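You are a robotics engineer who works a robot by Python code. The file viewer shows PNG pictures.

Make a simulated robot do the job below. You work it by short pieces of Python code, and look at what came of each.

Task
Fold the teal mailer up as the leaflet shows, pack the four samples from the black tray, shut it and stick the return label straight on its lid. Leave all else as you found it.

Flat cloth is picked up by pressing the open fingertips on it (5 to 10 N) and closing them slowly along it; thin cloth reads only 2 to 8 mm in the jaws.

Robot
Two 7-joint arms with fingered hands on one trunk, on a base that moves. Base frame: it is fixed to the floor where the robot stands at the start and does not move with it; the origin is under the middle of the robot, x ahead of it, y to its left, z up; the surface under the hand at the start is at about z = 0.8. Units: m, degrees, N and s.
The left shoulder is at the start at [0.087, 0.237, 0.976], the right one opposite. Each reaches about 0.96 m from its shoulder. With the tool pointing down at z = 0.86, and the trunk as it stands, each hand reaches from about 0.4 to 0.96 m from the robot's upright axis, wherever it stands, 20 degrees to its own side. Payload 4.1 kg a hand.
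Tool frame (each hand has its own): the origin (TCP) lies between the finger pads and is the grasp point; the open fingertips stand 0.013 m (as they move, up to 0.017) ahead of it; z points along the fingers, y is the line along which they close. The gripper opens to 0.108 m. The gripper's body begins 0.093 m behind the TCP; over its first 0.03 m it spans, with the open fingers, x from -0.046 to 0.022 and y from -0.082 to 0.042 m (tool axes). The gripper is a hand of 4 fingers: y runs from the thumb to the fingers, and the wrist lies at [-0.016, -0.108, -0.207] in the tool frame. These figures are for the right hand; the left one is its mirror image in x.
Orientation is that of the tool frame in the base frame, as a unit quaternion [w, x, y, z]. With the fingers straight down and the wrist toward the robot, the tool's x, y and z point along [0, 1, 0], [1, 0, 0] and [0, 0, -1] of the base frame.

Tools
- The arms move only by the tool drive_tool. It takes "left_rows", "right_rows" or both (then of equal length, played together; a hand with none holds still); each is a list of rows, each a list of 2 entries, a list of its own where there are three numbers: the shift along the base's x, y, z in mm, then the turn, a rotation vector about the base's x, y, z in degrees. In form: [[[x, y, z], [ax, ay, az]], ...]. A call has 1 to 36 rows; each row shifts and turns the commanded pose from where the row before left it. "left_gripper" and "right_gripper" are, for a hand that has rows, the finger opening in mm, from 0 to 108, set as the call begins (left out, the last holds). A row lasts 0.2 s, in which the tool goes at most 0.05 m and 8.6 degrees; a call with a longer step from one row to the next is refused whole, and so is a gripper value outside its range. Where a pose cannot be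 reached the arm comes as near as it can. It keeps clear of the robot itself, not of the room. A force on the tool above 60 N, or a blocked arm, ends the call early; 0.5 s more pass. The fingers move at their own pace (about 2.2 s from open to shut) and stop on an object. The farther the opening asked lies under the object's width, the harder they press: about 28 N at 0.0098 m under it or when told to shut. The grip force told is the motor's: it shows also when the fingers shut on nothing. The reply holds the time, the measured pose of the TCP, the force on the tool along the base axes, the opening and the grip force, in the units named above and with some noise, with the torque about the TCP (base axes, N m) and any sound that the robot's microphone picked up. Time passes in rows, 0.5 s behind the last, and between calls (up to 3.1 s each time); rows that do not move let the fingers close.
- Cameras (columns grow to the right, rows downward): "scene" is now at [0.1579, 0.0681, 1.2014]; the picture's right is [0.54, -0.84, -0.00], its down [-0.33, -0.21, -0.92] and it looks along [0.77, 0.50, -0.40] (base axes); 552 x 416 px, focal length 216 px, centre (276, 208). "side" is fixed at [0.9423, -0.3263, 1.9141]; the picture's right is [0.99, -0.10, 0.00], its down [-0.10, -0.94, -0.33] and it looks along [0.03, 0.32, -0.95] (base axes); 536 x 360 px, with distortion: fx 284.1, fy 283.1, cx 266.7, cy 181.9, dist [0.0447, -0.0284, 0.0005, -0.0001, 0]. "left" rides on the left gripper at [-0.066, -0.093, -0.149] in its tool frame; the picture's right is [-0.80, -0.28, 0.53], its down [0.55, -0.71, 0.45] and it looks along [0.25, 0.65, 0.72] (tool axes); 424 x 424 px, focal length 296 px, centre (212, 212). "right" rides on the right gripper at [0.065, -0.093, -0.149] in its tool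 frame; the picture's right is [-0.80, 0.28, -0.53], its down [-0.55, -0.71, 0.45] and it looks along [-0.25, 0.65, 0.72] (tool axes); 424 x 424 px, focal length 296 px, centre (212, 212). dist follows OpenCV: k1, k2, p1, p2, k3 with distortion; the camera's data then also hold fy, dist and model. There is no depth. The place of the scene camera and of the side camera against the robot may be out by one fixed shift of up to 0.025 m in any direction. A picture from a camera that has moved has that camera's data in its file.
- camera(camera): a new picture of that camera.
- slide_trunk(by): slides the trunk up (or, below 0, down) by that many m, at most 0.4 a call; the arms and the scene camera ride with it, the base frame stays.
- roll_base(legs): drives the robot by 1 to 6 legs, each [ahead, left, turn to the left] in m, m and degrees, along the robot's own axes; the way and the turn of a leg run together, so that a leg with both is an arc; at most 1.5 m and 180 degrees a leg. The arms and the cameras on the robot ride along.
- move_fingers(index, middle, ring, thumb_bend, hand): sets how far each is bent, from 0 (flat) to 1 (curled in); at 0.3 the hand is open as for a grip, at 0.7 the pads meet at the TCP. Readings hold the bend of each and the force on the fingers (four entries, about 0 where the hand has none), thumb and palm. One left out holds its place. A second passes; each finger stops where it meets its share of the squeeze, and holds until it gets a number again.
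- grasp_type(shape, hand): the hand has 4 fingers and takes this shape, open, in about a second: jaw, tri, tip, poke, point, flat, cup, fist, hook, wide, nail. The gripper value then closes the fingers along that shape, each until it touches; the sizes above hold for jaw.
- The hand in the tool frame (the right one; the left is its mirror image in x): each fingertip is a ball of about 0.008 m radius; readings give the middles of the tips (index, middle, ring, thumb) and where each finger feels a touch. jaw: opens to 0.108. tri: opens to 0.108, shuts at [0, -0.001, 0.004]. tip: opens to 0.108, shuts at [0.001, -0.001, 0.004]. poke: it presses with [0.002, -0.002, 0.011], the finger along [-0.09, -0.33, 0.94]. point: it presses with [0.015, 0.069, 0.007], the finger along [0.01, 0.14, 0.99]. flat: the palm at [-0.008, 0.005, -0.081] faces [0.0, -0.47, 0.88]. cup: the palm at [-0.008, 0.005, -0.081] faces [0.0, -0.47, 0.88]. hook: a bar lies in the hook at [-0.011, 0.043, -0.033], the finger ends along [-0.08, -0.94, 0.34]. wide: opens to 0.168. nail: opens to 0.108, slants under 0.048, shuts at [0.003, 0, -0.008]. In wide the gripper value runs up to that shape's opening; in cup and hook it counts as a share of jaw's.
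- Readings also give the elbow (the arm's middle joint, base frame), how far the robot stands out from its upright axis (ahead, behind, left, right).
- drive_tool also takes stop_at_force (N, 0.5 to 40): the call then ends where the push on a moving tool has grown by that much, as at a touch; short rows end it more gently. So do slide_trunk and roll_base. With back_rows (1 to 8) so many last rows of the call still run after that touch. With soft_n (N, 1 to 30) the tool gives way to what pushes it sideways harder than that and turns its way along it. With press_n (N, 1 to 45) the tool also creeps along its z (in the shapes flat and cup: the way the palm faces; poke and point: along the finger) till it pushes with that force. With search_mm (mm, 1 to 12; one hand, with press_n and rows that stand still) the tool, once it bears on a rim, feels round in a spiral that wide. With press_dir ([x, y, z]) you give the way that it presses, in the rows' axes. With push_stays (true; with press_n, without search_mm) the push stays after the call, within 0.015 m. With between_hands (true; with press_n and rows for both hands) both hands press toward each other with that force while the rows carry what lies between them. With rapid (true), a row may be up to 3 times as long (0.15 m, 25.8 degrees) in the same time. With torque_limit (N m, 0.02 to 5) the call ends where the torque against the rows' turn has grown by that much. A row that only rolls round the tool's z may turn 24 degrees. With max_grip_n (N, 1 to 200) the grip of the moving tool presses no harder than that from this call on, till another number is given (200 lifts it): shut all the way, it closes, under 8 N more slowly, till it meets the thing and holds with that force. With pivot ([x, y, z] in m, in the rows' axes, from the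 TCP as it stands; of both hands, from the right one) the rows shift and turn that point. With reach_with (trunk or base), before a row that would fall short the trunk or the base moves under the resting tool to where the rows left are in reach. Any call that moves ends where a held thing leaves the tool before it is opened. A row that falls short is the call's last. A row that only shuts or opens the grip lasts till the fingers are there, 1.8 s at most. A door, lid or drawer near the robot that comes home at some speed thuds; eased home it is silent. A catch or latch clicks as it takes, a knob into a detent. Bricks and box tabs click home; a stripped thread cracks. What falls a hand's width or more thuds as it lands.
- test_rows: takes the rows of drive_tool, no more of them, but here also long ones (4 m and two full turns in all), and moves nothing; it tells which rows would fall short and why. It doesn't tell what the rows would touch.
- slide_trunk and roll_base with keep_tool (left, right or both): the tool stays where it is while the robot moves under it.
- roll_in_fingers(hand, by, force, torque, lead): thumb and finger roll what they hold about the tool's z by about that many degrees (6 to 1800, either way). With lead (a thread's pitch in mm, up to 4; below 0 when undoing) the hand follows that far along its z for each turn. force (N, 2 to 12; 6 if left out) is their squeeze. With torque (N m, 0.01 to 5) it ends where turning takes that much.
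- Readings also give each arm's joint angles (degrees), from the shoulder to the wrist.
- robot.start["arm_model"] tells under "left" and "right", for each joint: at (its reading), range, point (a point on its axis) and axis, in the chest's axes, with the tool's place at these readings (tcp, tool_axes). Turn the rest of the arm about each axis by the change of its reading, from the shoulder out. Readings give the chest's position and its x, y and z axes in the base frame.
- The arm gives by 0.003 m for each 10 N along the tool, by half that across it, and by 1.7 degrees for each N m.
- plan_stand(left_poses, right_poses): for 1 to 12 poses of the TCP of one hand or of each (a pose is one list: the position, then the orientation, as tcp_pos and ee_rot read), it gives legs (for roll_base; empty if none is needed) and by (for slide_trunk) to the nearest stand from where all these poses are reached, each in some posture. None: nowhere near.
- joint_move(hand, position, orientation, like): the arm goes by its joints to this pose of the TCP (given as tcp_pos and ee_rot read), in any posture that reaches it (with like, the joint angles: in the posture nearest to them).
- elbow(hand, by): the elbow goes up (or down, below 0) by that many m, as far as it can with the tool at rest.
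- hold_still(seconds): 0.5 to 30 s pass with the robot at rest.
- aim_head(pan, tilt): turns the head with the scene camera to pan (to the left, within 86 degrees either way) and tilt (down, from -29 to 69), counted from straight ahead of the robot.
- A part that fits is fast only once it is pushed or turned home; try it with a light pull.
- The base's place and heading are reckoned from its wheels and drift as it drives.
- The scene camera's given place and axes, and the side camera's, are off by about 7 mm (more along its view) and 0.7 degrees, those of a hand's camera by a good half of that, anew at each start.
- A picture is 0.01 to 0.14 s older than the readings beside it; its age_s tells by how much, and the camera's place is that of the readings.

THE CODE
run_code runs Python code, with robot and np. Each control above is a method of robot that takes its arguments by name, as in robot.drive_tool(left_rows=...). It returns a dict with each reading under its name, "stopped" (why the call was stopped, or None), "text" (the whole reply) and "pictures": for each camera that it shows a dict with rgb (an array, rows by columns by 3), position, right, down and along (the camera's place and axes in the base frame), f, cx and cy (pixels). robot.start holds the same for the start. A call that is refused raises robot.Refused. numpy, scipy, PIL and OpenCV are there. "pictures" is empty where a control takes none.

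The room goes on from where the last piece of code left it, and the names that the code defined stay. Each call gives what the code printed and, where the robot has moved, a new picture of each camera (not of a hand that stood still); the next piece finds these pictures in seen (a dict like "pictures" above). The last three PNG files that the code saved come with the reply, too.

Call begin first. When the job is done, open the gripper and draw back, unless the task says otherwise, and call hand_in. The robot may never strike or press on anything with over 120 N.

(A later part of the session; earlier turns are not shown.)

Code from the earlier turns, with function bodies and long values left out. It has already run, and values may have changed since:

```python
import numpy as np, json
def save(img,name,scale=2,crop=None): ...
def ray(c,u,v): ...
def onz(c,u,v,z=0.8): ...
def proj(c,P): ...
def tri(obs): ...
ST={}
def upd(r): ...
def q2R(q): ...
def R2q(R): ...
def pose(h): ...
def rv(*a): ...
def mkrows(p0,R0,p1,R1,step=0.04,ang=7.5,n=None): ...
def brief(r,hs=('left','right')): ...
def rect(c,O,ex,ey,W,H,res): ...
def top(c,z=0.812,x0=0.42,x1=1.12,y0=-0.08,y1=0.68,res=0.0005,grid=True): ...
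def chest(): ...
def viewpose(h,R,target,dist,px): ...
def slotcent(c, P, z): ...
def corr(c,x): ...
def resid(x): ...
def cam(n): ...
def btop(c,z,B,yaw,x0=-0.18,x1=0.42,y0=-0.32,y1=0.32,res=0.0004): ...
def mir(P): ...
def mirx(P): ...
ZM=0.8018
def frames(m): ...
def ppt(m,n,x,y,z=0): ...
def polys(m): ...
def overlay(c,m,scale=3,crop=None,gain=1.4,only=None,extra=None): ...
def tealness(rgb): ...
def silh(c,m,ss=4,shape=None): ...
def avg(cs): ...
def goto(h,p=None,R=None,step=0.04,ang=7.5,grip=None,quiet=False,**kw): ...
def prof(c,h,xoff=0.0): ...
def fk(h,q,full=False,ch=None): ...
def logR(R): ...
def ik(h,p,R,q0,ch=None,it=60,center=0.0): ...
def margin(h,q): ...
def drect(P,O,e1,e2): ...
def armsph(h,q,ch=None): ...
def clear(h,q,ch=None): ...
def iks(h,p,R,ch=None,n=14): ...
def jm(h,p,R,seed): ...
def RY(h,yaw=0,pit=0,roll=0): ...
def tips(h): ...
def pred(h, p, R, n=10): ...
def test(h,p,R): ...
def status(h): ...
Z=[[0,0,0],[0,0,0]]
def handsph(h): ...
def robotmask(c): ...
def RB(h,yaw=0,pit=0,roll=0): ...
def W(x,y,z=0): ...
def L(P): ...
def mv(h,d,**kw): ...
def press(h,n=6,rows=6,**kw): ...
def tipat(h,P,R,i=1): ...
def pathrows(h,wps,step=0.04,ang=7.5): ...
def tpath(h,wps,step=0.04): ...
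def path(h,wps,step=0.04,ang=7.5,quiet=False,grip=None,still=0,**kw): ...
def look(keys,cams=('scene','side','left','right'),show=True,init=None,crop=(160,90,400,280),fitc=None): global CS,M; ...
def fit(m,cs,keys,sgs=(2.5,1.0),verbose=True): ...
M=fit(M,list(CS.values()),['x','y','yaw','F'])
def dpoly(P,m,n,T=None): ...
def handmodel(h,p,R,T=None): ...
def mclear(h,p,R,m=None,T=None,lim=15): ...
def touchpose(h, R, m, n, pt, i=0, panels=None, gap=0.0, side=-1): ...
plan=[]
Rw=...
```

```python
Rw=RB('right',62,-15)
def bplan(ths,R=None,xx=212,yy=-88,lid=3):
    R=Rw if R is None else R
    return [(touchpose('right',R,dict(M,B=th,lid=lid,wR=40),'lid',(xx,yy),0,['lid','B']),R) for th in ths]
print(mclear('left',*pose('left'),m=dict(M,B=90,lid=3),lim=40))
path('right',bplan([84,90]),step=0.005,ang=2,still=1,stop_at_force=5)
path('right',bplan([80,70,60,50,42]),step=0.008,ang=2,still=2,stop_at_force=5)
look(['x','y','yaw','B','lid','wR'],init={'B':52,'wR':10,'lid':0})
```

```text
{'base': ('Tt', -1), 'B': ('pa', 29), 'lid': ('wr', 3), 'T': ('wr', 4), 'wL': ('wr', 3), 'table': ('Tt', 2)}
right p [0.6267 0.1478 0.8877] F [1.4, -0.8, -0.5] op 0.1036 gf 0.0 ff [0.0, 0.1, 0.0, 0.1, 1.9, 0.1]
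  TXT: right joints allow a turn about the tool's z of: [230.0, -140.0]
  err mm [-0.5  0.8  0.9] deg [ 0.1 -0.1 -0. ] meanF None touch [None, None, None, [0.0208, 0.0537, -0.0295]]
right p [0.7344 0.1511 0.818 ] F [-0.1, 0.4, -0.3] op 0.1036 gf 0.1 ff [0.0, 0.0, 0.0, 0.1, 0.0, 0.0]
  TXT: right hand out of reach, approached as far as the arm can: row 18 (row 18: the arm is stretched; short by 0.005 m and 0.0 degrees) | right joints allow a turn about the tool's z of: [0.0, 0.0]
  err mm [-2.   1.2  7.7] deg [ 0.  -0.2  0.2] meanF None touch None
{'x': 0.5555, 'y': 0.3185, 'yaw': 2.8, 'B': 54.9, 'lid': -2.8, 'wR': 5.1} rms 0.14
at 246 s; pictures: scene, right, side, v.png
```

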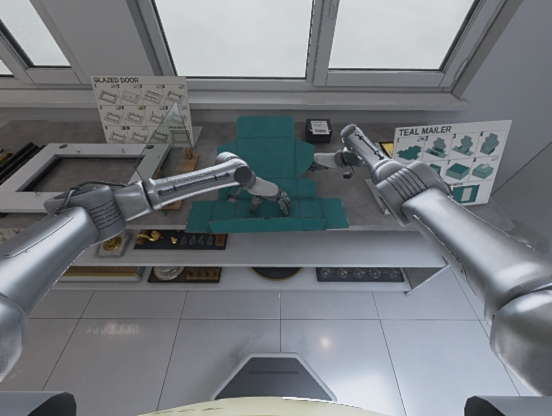

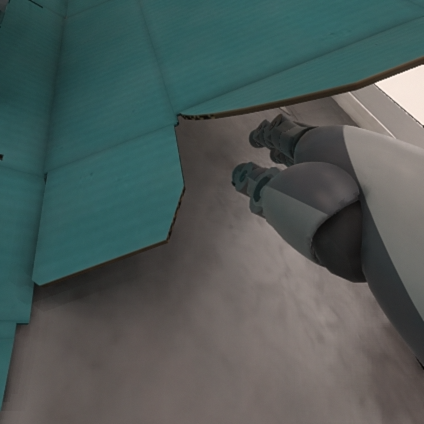

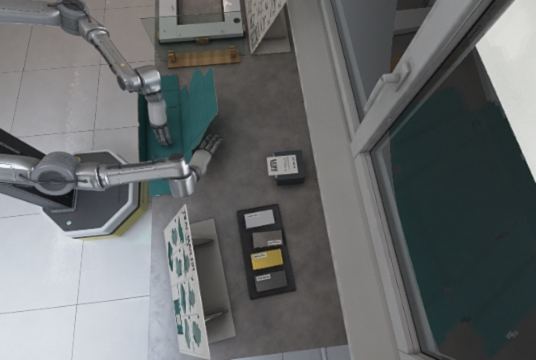

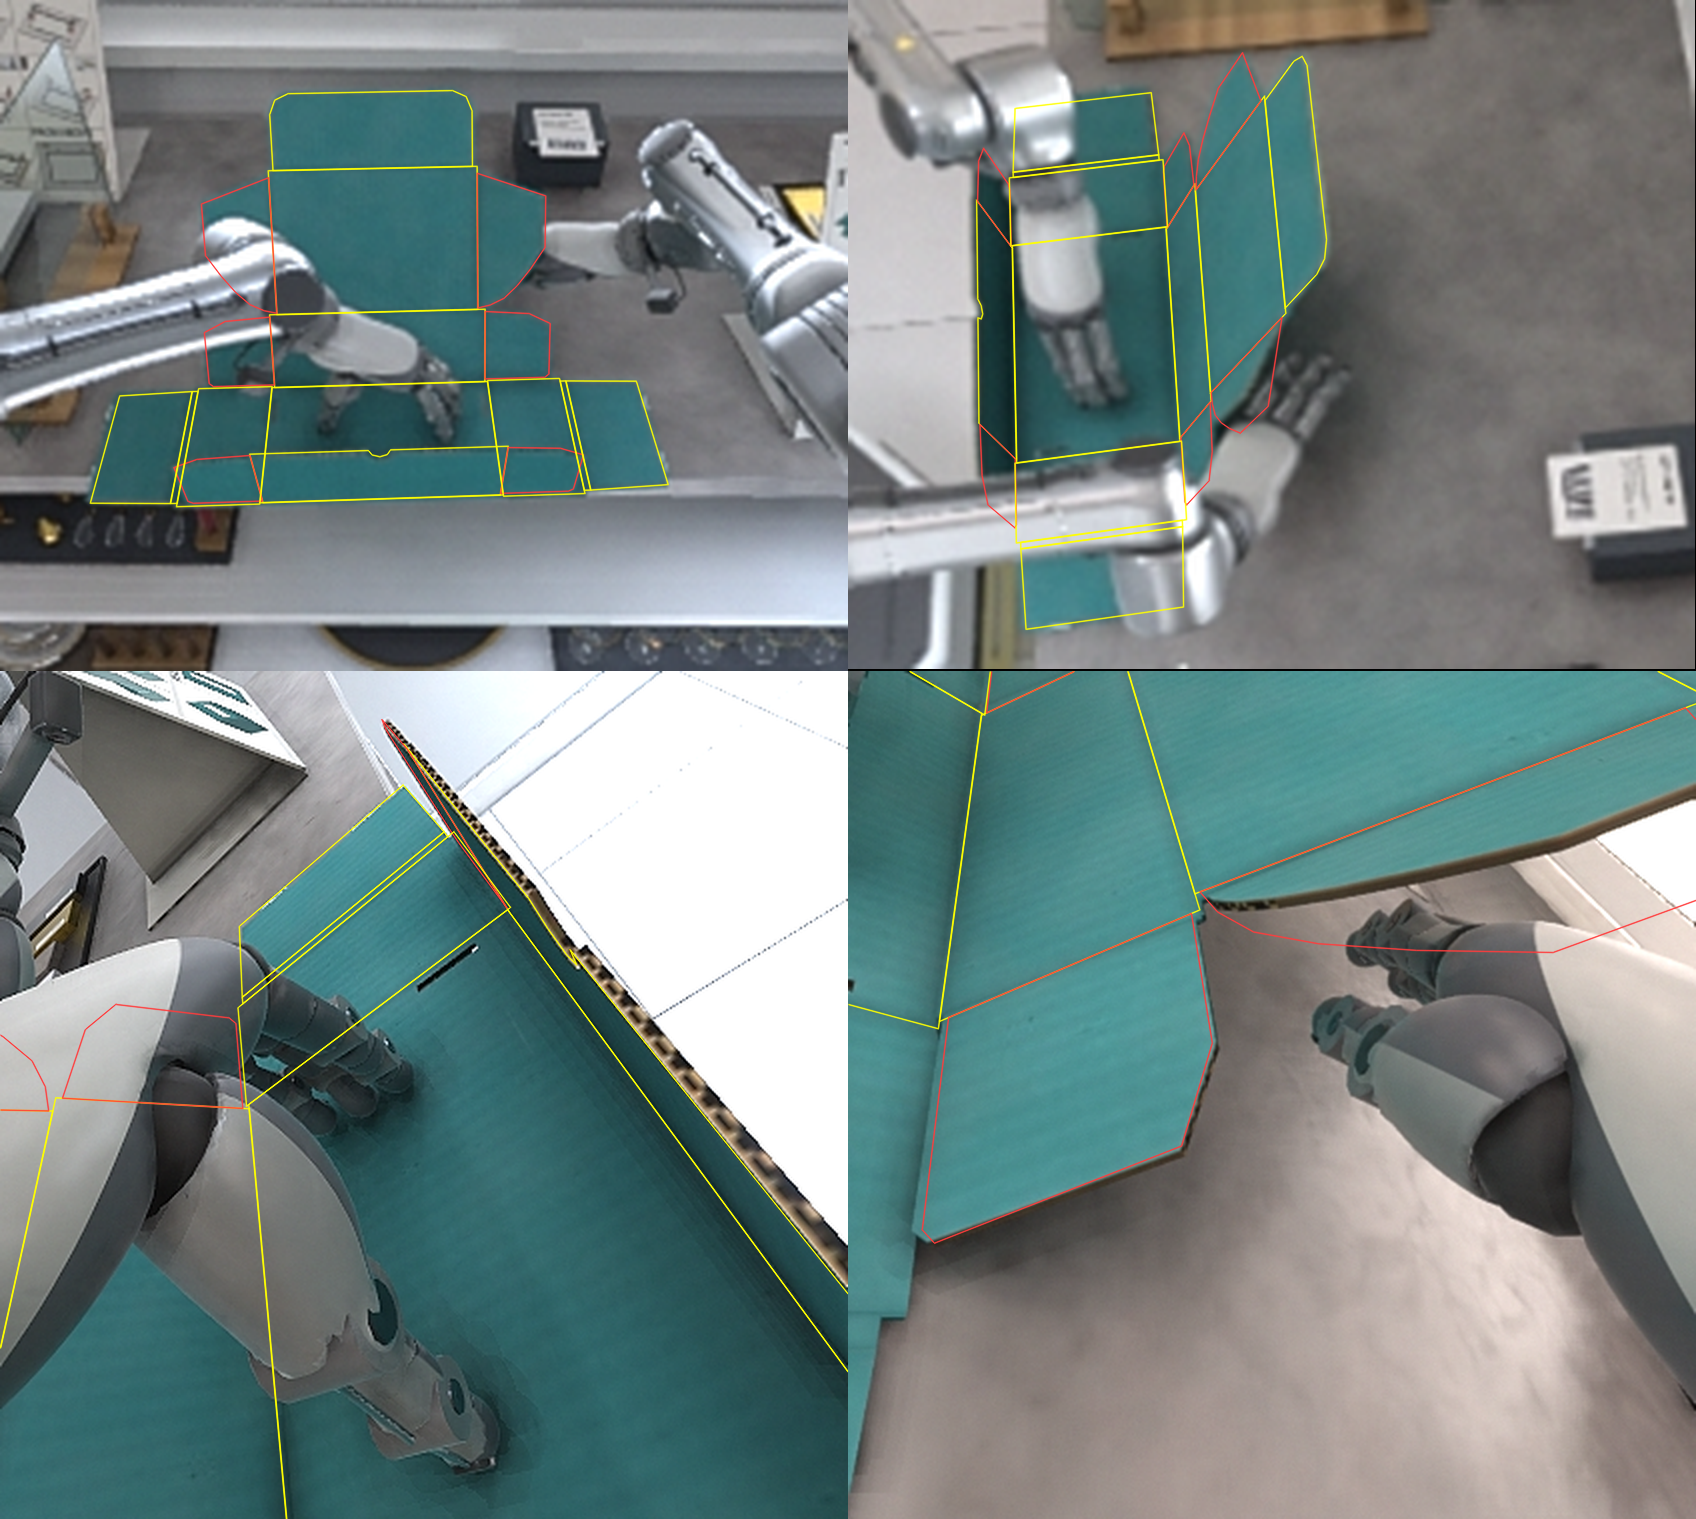

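```python
M['wR']=20
path('right',bplan([53]),step=0.008,quiet=True)
Rl=RB('left',22,-2)
T40=[[-0.0097,0.0303,0.0056],[0.0109,0.0302,0.0039],[0.0273,0.0315,-0.0003],[0.0032,-0.0314,0.0029]]
wl=[(W(3,-5,115),pose('left')[1]),(W(10,150,130),RB('left',45)),(W(28,228,110),Rl),(W(28,228,24),Rl,0.015)]
tpath('left',wl)
for th in(55,100,115,126):print(th,mclear('left',W(28,228,14),Rl,m=dict(M,B=th,lid=4),T=T40,lim=30))
print([mclear('left',*w[:2],lim=20) for w in wl])
```

```text
left pred q [ 33.  52. -56. 101.  32. -48.  43.] err 0.0 margin 32 {'glass': 0.063, 'rack': 0.1, 'table': 0.085}
    every row is in reach
55 {'eBL': ('Id', 21), 'sL': ('It', 0), 'tL': ('It', -2), 'iL': ('It', -2), 'table': ('It', 1)}
100 {'eBL': ('Id', -1), 'wL': ('pa', 29), 'sL': ('It', 0), 'tL': ('It', -2), 'iL': ('It', -2), 'table': ('It', 1)}
115 {'eBL': ('Id', 2), 'wL': ('pa', 26), 'sL': ('It', 0), 'tL': ('It', -2), 'iL': ('It', -2), 'table': ('It', 1)}
126 {'eBL': ('Id', 4), 'sL': ('It', 0), 'tL': ('It', -2), 'iL': ('It', -2), 'table': ('It', 1)}
[{}, {}, {}, {'eBL': ('It', 1), 'sL': ('It', 11), 'tL': ('It', 13), 'iL': ('Tt', 9), 'table': ('Tt', 12)}]
at 250 s; pictures: scene, right, side
```

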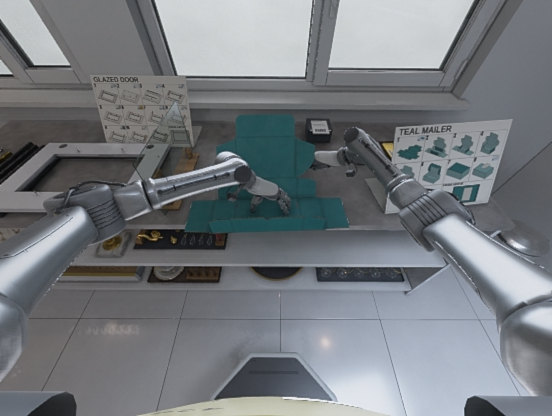

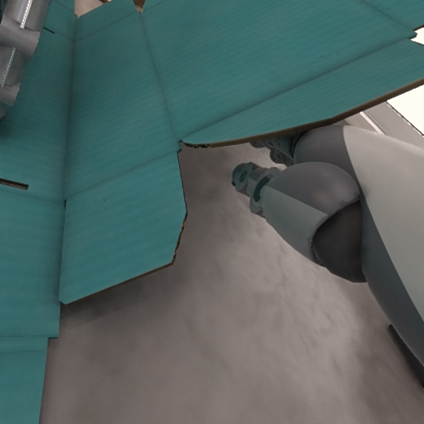

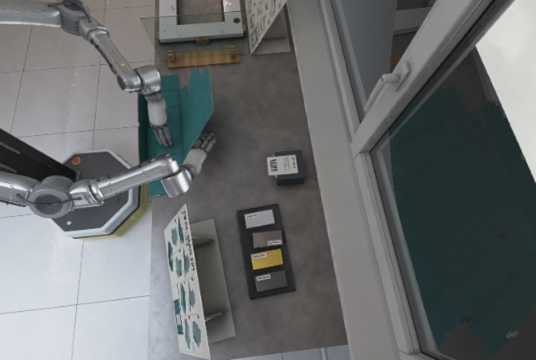

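```python
Rl=RB('left',15,-2.5)
wl=[(W(3,-5,115),pose('left')[1],0.02),(W(0,150,135),RB('left',40)),(W(22,240,110),Rl),(W(22,240,24),Rl,0.015)]
for th in(100,115,126):print(th,mclear('left',W(22,240,14),Rl,m=dict(M,B=th,lid=4),T=T40,lim=30))
if tpath('left',wl):
    path('left',wl[:1]);path('left',wl[1:3],grip=45);status('left')
    look(['x','y','yaw','B','pitch','z'],show=False)
    path('left',wl[3:],stop_at_force=6);status('left')
    path('left',[(W(22,240,15),Rl)],step=0.003,stop_at_force=8,quiet=True)
    press('left',26,rows=10)
    look(['x','y','yaw','B','lid'],init={'pitch':0,'z':ZM})
```

```text
100 {'eBL': ('Id', 16), 'sL': ('It', 13), 'tL': ('It', 7), 'iL': ('It', -2), 'table': ('It', 2)}
115 {'eBL': ('Id', 17), 'sL': ('It', 13), 'tL': ('It', 7), 'iL': ('It', -2), 'table': ('It', 2)}
126 {'eBL': ('Id', 19), 'sL': ('It', 13), 'tL': ('It', 7), 'iL': ('It', -2), 'table': ('It', 2)}
left pred q [ 31.  52. -54. 103.  26. -51.  51.] err 0.0 margin 29 {'glass': 0.069, 'rack': 0.091, 'table': 0.086}
    every row is in reach
left p [0.5556 0.3161 0.9062] F [-0.3, -0.9, 0.2] op 0.1043 gf 0.1 ff [0.0, 0.0, 0.1, 0.0, 0.0, 0.0]
  TXT: left joints allow a turn about the tool's z of: [150.0, -130.0]
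  err mm [-3.1  2.4 -8.8] deg [-0.   0.5 -0. ] meanF None touch None
left p [0.5665 0.5571 0.9088] F [-0.5, -0.6, -0.5] op 0.045 gf 0.1 ff [0.0, 0.0, 0.0, 0.0, 0.0, 0.0]
  TXT: left joints allow a turn about the tool's z of: [210.0, -120.0]
  err mm [ 0.9 -2.2 -1.2] deg [-0.2  0.2 -0.2] meanF None touch None
left q [34.8, 57.5, -49.8, 113.3, 33.4, -60.3, 50.8] elb [0.1887, 0.8149, 1.1088] {'glass': 0.074, 'rack': 0.169, 'leaflet': 0.633, 'leaflet2': 0.431, 'window': 0.56, 'table': 0.173}
{'x': 0.5517, 'y': 0.3196, 'yaw': 2.0, 'B': 56.0, 'pitch': 0.2, 'z': 0.8015} rms 0.147
left p [0.5651 0.5595 0.8253] F [0.5, 0.1, -0.3] op 0.045 gf 0.1 ff [0.1, 0.1, 0.0, 0.0, 0.0, 0.0]
  TXT: left joints allow a turn about the tool's z of: [210.0, -190.0]
  err mm [-0.5  0.2  1.3] deg [ 0.3 -0.1 -0.2] meanF None touch None
left q [29.3, 51.7, -51.8, 104.6, 25.0, -52.9, 49.6] elb [0.1738, 0.7993, 1.0632] {'glass': 0.073, 'rack': 0.096, 'leaflet': 0.625, 'leaflet2': 0.401, 'window': 0.561, 'table': 0.09}
left p [0.5652 0.5592 0.8174] F [-2.1, 2.2, 26.8] op 0.0455 gf 0.0 ff [0.0, 0.0, 0.1, 0.0, 26.5, 0.0]
  TXT: left joints allow a turn about the tool's z of: [40.0, -180.0]
{'x': 0.5515, 'y': 0.3195, 'yaw': 1.7, 'B': 54.2, 'lid': 0.3} rms 0.147
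at 264 s; pictures: scene, left, side, v.png
```

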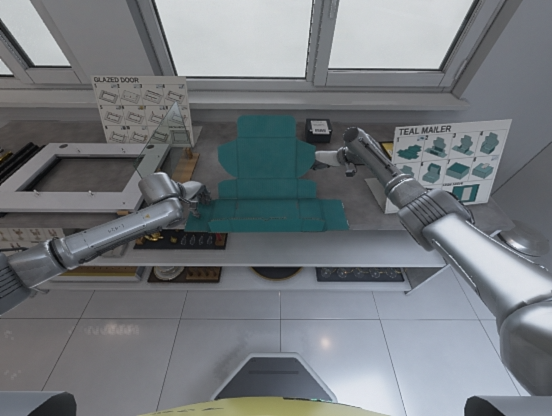

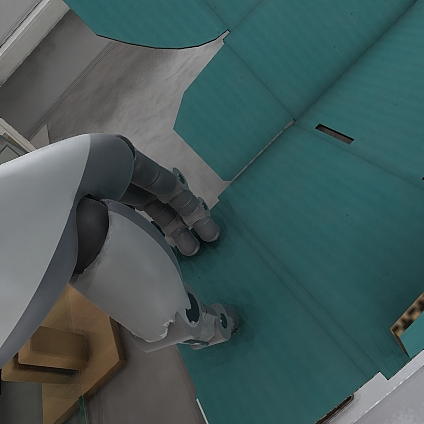

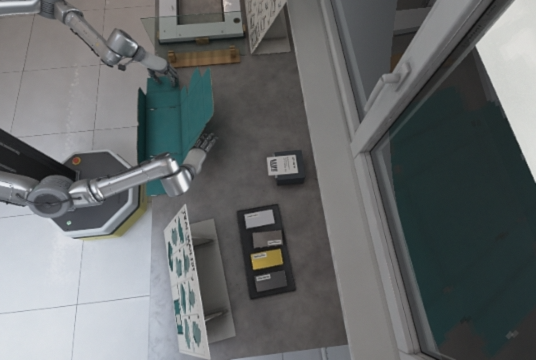

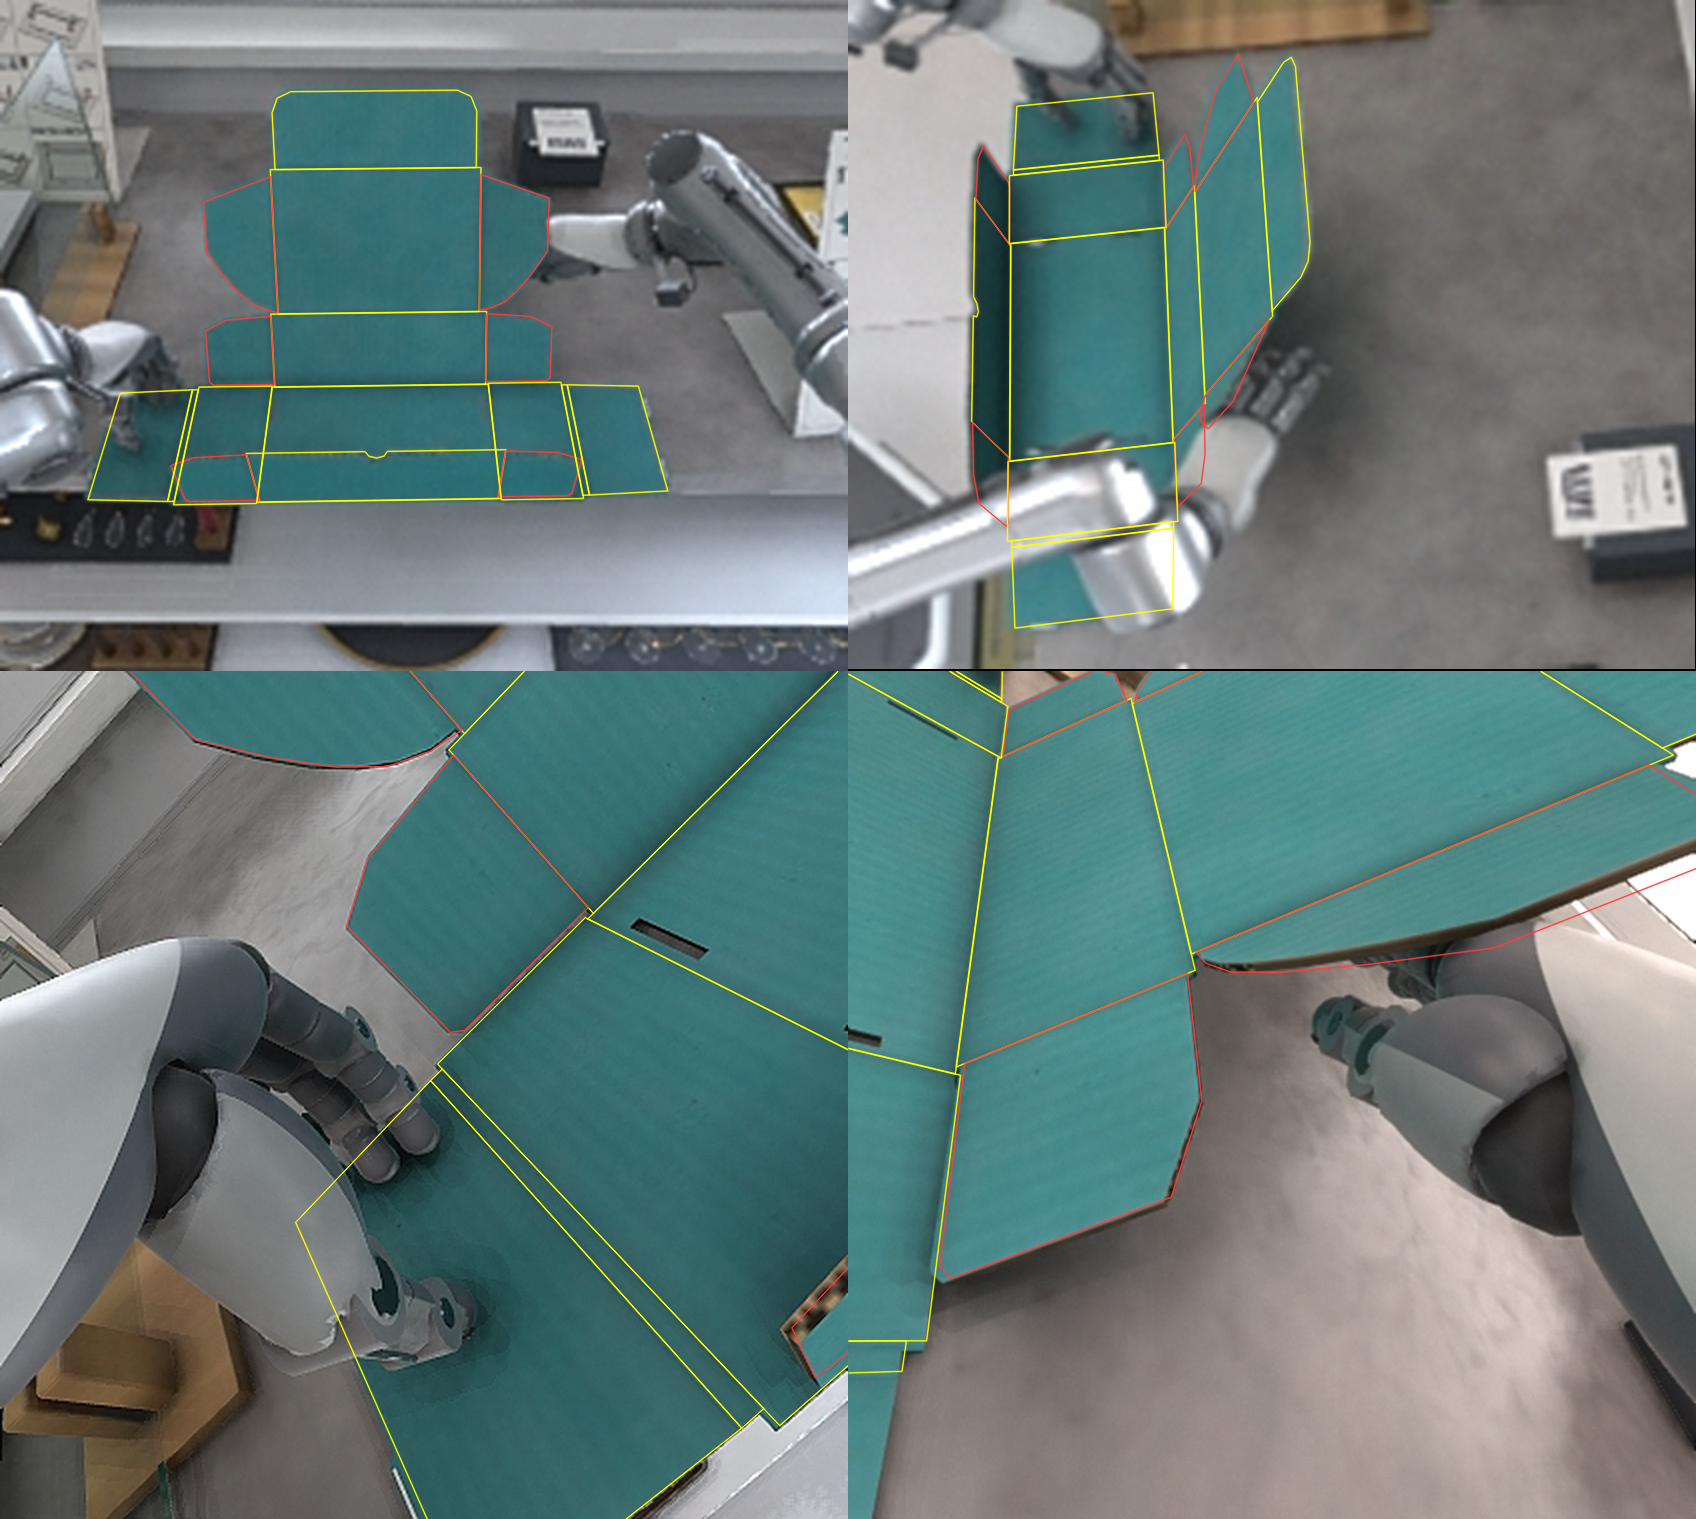

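```python
def tiltpress(h,deg,n,rows=6):
    p,R=pose(h);ax=R[:,0]*deg/rows   # about tool x; + lowers the fingers
    r=upd(robot.drive_tool(**{h+'_rows':[[[0,0,0],ax.tolist()]]*rows+[Z]*4},press_n=n,push_stays=True));brief(r,(h,));return r
tiltpress('left',4.5,26)
print(ST['left_touch'])
pl=bplan([62,72,82,92,100,106])
if tpath('right',pl):
    path('right',pl,step=0.005,ang=2,still=3,stop_at_force=6)
    look(['x','y','yaw','B','lid'],init={'B':106,'wR':38})
    print(mclear('right',*pose('right'),lim=20),mclear('left',*pose('left'),lim=30))
```

```text
left p [0.5676 0.5571 0.816 ] F [-1.7, 0.9, 25.3] op 0.0441 gf 0.1 ff [20.3, 4.1, 0.1, 0.0, 1.0, 0.1]
  TXT: left joints allow a turn about the tool's z of: [190.0, -100.0]
[[-0.0117, 0.0291, 0.013], [0.0141, 0.029, 0.0134], None, [-0.0011, -0.0327, 0.013]]
right pred q [ 31.  38. -29.  98.  73. -57. -30.] err 0.0002 margin 46 {'leaflet': 0.048, 'table': 0.115}
    every row is in reach
right p [0.5766 0.1417 0.8823] F [2.3, -0.9, -0.2] op 0.0 gf 0.0 ff [0.3, 0.0, 0.0, 0.0, 1.1, 0.0]
  TXT: right joints allow a turn about the tool's z of: [160.0, -170.0]
  err mm [ 2.3 -0.6  0.9] deg [ 0.1 -0.  -0.2] meanF [0.97, -0.96, -0.05] touch [[0.0197, 0.0886, -0.0402], None, None, [0.0223, 0.054, -0.0289]]
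{'x': 0.5362, 'y': 0.3294, 'yaw': -2.0, 'B': 96.8, 'lid': 1.6} rms 0.232
{'lid': ('Id', -1), 'wR': ('Id', -1)} {'eBL': ('Id', 9), 'sL': ('It', 8), 'tL': ('It', 3), 'iL': ('It', 0), 'table': ('It', 4)}
at 274 s; pictures: scene, right, left, side, v.png
```

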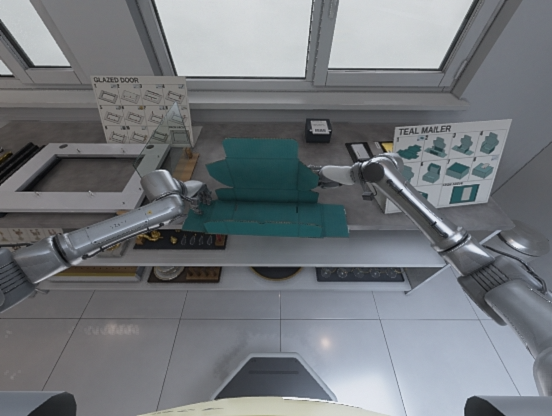

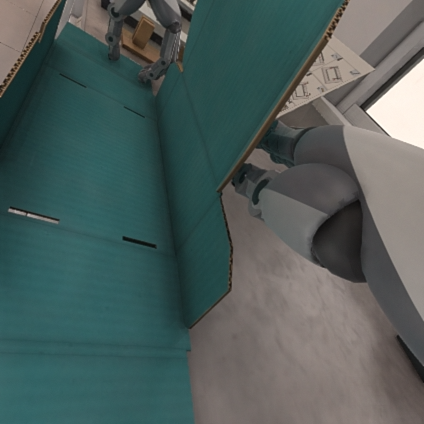

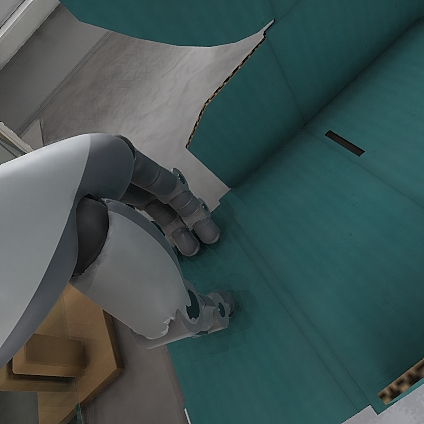

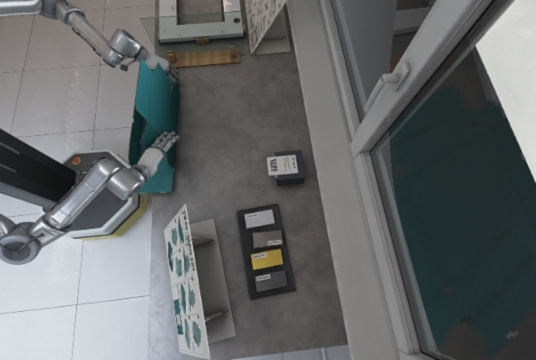

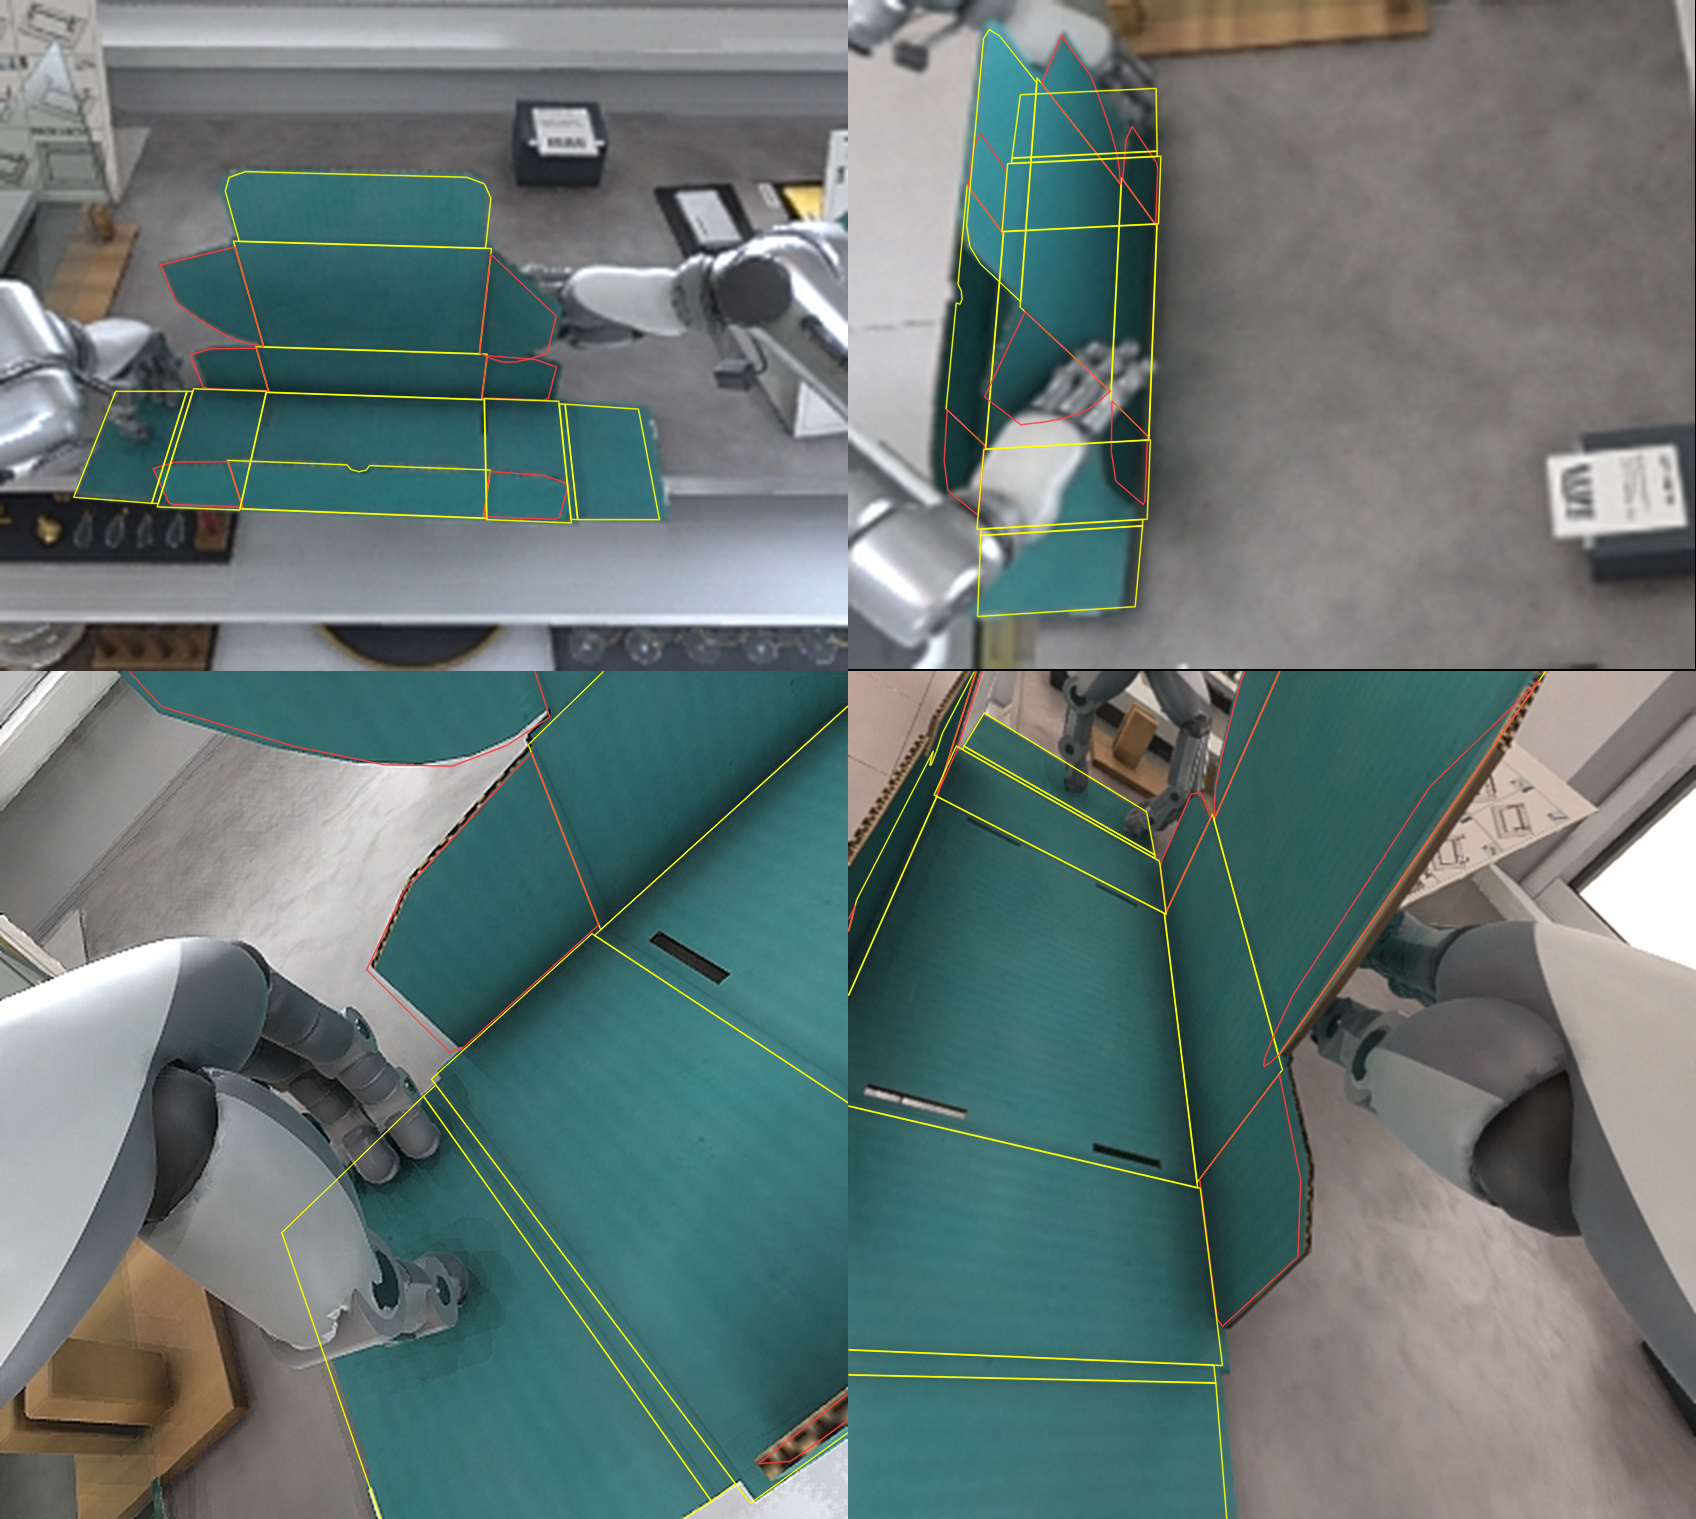

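```python
Rw=RB('right',62,-15)
path('right',bplan([88,78,68,58]),step=0.008,ang=2,still=2,stop_at_force=5)
look(['x','y','yaw','B','lid','F'],init={'B':63,'wR':25},show=False)
path('left',[(pose('left')[0]+[0,-0.005,0.11],pose('left')[1])],step=0.015)
r=upd(robot.roll_base(legs=[[0.07,0,0]],keep_tool='both'));brief(r);print(ST['robot x, y, heading']);status('left');status('right')
look(['x','y','yaw','B','lid','F'])
```

```text
right p [0.6744 0.1475 0.8448] F [-0.7, 0.0, -0.3] op 0.1036 gf 0.0 ff [0.0, 0.0, 0.1, 0.1, 0.0, 0.0]
  TXT: right joints allow a turn about the tool's z of: [170.0, -40.0]
  err mm [-1.5 -0.4 -2.9] deg [-0.1  0.1  0.1] meanF [0.14, 0.07, -0.03] touch None
{'x': 0.5335, 'y': 0.3264, 'yaw': -2.8, 'B': 62.4, 'lid': 2.4, 'F': 89.7} rms 0.194
left p [0.564  0.5559 0.9109] F [-0.2, -0.8, 0.5] op 0.0447 gf 0.0 ff [0.1, 0.0, 0.1, 0.0, 0.1, 0.0]
  TXT: left joints allow a turn about the tool's z of: [210.0, -70.0]
  err mm [ -5.6   4.  -15. ] deg [0.6 1.6 0.1] meanF None touch None
left p [0.5631 0.5549 0.9095] F [-0.3, 0.1, -0.1] op 0.0447 gf 0.0 ff [0.0, 0.0, 0.0, 0.0, 0.0, 0.0]
right p [0.6748 0.1482 0.8431] F [-0.8, -0.5, 0.3] op 0.1036 gf 0.0 ff [0.1, 0.0, 0.0, 0.0, 0.0, 0.0]
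[-0.0156, 0.2844, 0.4]
left q [29.5, 61.4, -48.5, 124.6, 33.1, -66.9, 54.6] elb [0.2267, 0.8389, 1.1096] {'glass': 0.076, 'rack': 0.171, 'leaflet': 0.626, 'leaflet2': 0.429, 'window': 0.557, 'table': 0.174}
right q [31.4, 33.0, -30.1, 90.9, 68.2, -53.9, -30.3] elb [0.2889, -0.1274, 1.0065] {'glass': 0.524, 'rack': 0.492, 'leaflet': 0.07, 'leaflet2': 0.62, 'window': 0.459, 'table': 0.109}
{'x': 0.5316, 'y': 0.3264, 'yaw': -3.0, 'B': 63.1, 'lid': 1.1, 'F': 91.0} rms 0.121
at 284 s; pictures: scene, right, left, side, v.png
```

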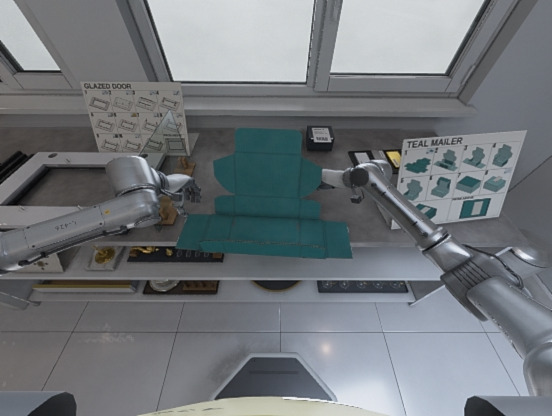

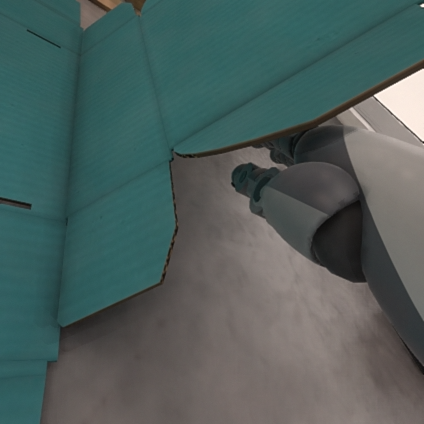

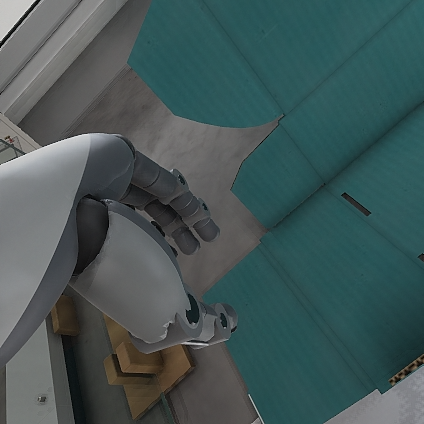

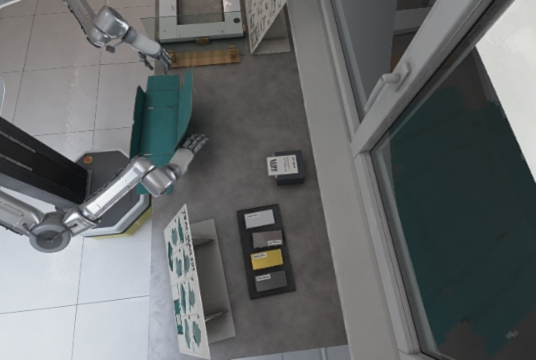

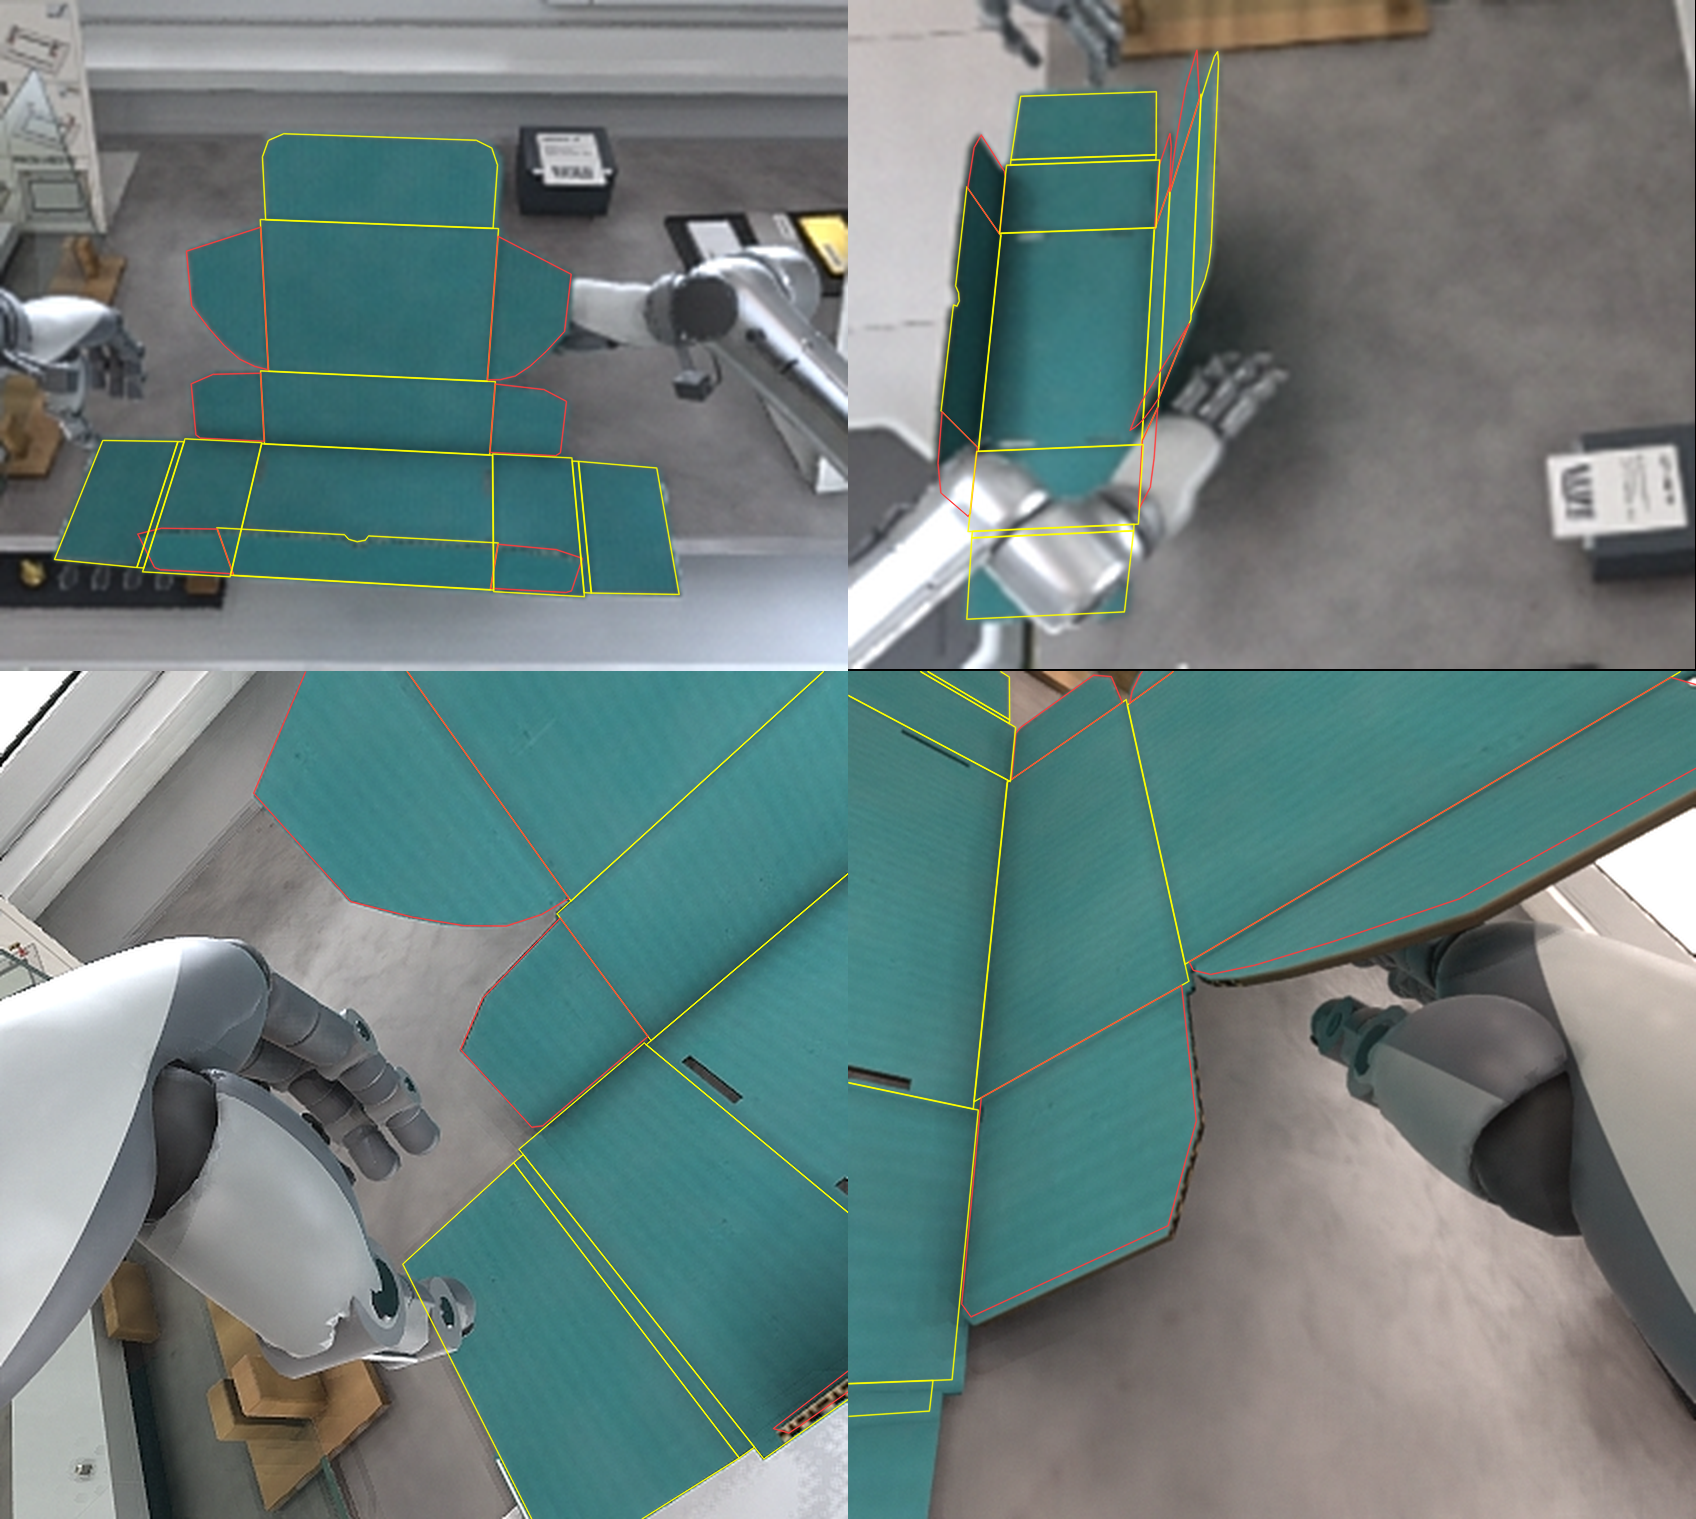

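```python
def both(pl,Rl,pr,Rr,step=0.01,ang=4,still=0,**kw):
    a=mkrows(*pose('left'),pl,Rl,step,ang);b=mkrows(*pose('right'),pr,Rr,step,ang);n=max(len(a),len(b))
    a=mkrows(*pose('left'),pl,Rl,n=n)+[Z]*still;b=mkrows(*pose('right'),pr,Rr,n=n)+[Z]*still
    r=upd(robot.drive_tool(left_rows=a,right_rows=b,**kw));brief(r);return r
Rl=RB('left',5,-5)
wl=[(W(-40,150,140),RB('left',10)),(W(-74,-15,130),Rl),(W(-74,-15,24),Rl,0.012)]
if tpath('left',wl+[(W(-10,-35,24),Rl)]):
    path('left',wl[:2]);path('left',wl[2:],stop_at_force=3)
    r=upd(robot.drive_tool(left_rows=[Z]*8,left_gripper=0,max_grip_n=22));brief(r,('left',))
    d=np.array([0.072,-0.02,0])
    both(pose('left')[0]+d,pose('left')[1],pose('right')[0]+d+[0.005,0,-0.005],pose('right')[1],step=0.008,still=2,stop_at_force=6)
    look(['x','y','yaw','B','lid','F'],init={'x':M['x']+0.072,'y':M['y']-0.02})
    status('right');print(L(tips('left')))
```

```text
left pred q [ 35.  26. -73. 112.  -1. -83.  78.] err 0.0 margin 6 {'glass': 0.107, 'table': 0.086}
    every row is in reach
left p [0.4562 0.3164 0.9284] F [0.3, 0.5, 0.4] op 0.0447 gf 0.2 ff [0.0, 0.0, 0.0, 0.1, 0.1, 0.0]
  TXT: left joints allow a turn about the tool's z of: [340.0, -10.0]
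  err mm [-0.7  1.1 -1.6] deg [-0.   0.2 -0.1] meanF None touch None
left p [0.4571 0.3163 0.8274] F [-0.6, -0.2, 1.5] op 0.0447 gf 0.2 ff [0.1, 0.0, 0.0, 0.0, 0.0, 0.1]
  TXT: left joints allow a turn about the tool's z of: [110.0, -60.0]
  err mm [0.2 1.  3.4] deg [ 0.1 -0.1 -0.2] meanF None touch None
left p [0.457  0.3161 0.8273] F [0.6, -0.1, 0.2] op 0.0001 gf 22.1 ff [11.3, 4.7, 3.3, 0.0, 19.2, 0.0]
  TXT: left joints allow a turn about the tool's z of: [110.0, -60.0]
left p [0.5288 0.2948 0.8261] F [-0.5, -0.3, -0.6] op 0.0001 gf 22.2 ff [13.0, 4.0, 2.4, 0.1, 19.2, 0.0]
right p [0.7504 0.1261 0.8397] F [-0.2, -0.3, 0.1] op 0.1036 gf 0.1 ff [0.0, 0.0, 0.0, 0.1, 0.0, 0.0]
  TXT: left joints allow a turn about the tool's z of: [80.0, -60.0] | right joints allow a turn about the tool's z of: [170.0, -30.0]
{'x': 0.6013, 'y': 0.302, 'yaw': 1.7, 'B': 74.8, 'lid': -21.1, 'F': 90.7} rms 0.312
right q [42.1, 29.4, -28.9, 69.1, 77.9, -54.6, -44.7] elb [0.3454, -0.0875, 1.0412] {'glass': 0.546, 'rack': 0.512, 'leaflet': 0.025, 'leaflet2': 0.607, 'window': 0.382, 'table': 0.105}
[[-69.3674 -12.5856  22.6879]
 [-68.8102   4.6754  23.9908]
 [-68.4959  22.4862  25.6663]
 [-82.9351  -3.9204  22.6874]]
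at 300 s; pictures: scene, right, left, side, v.png
```

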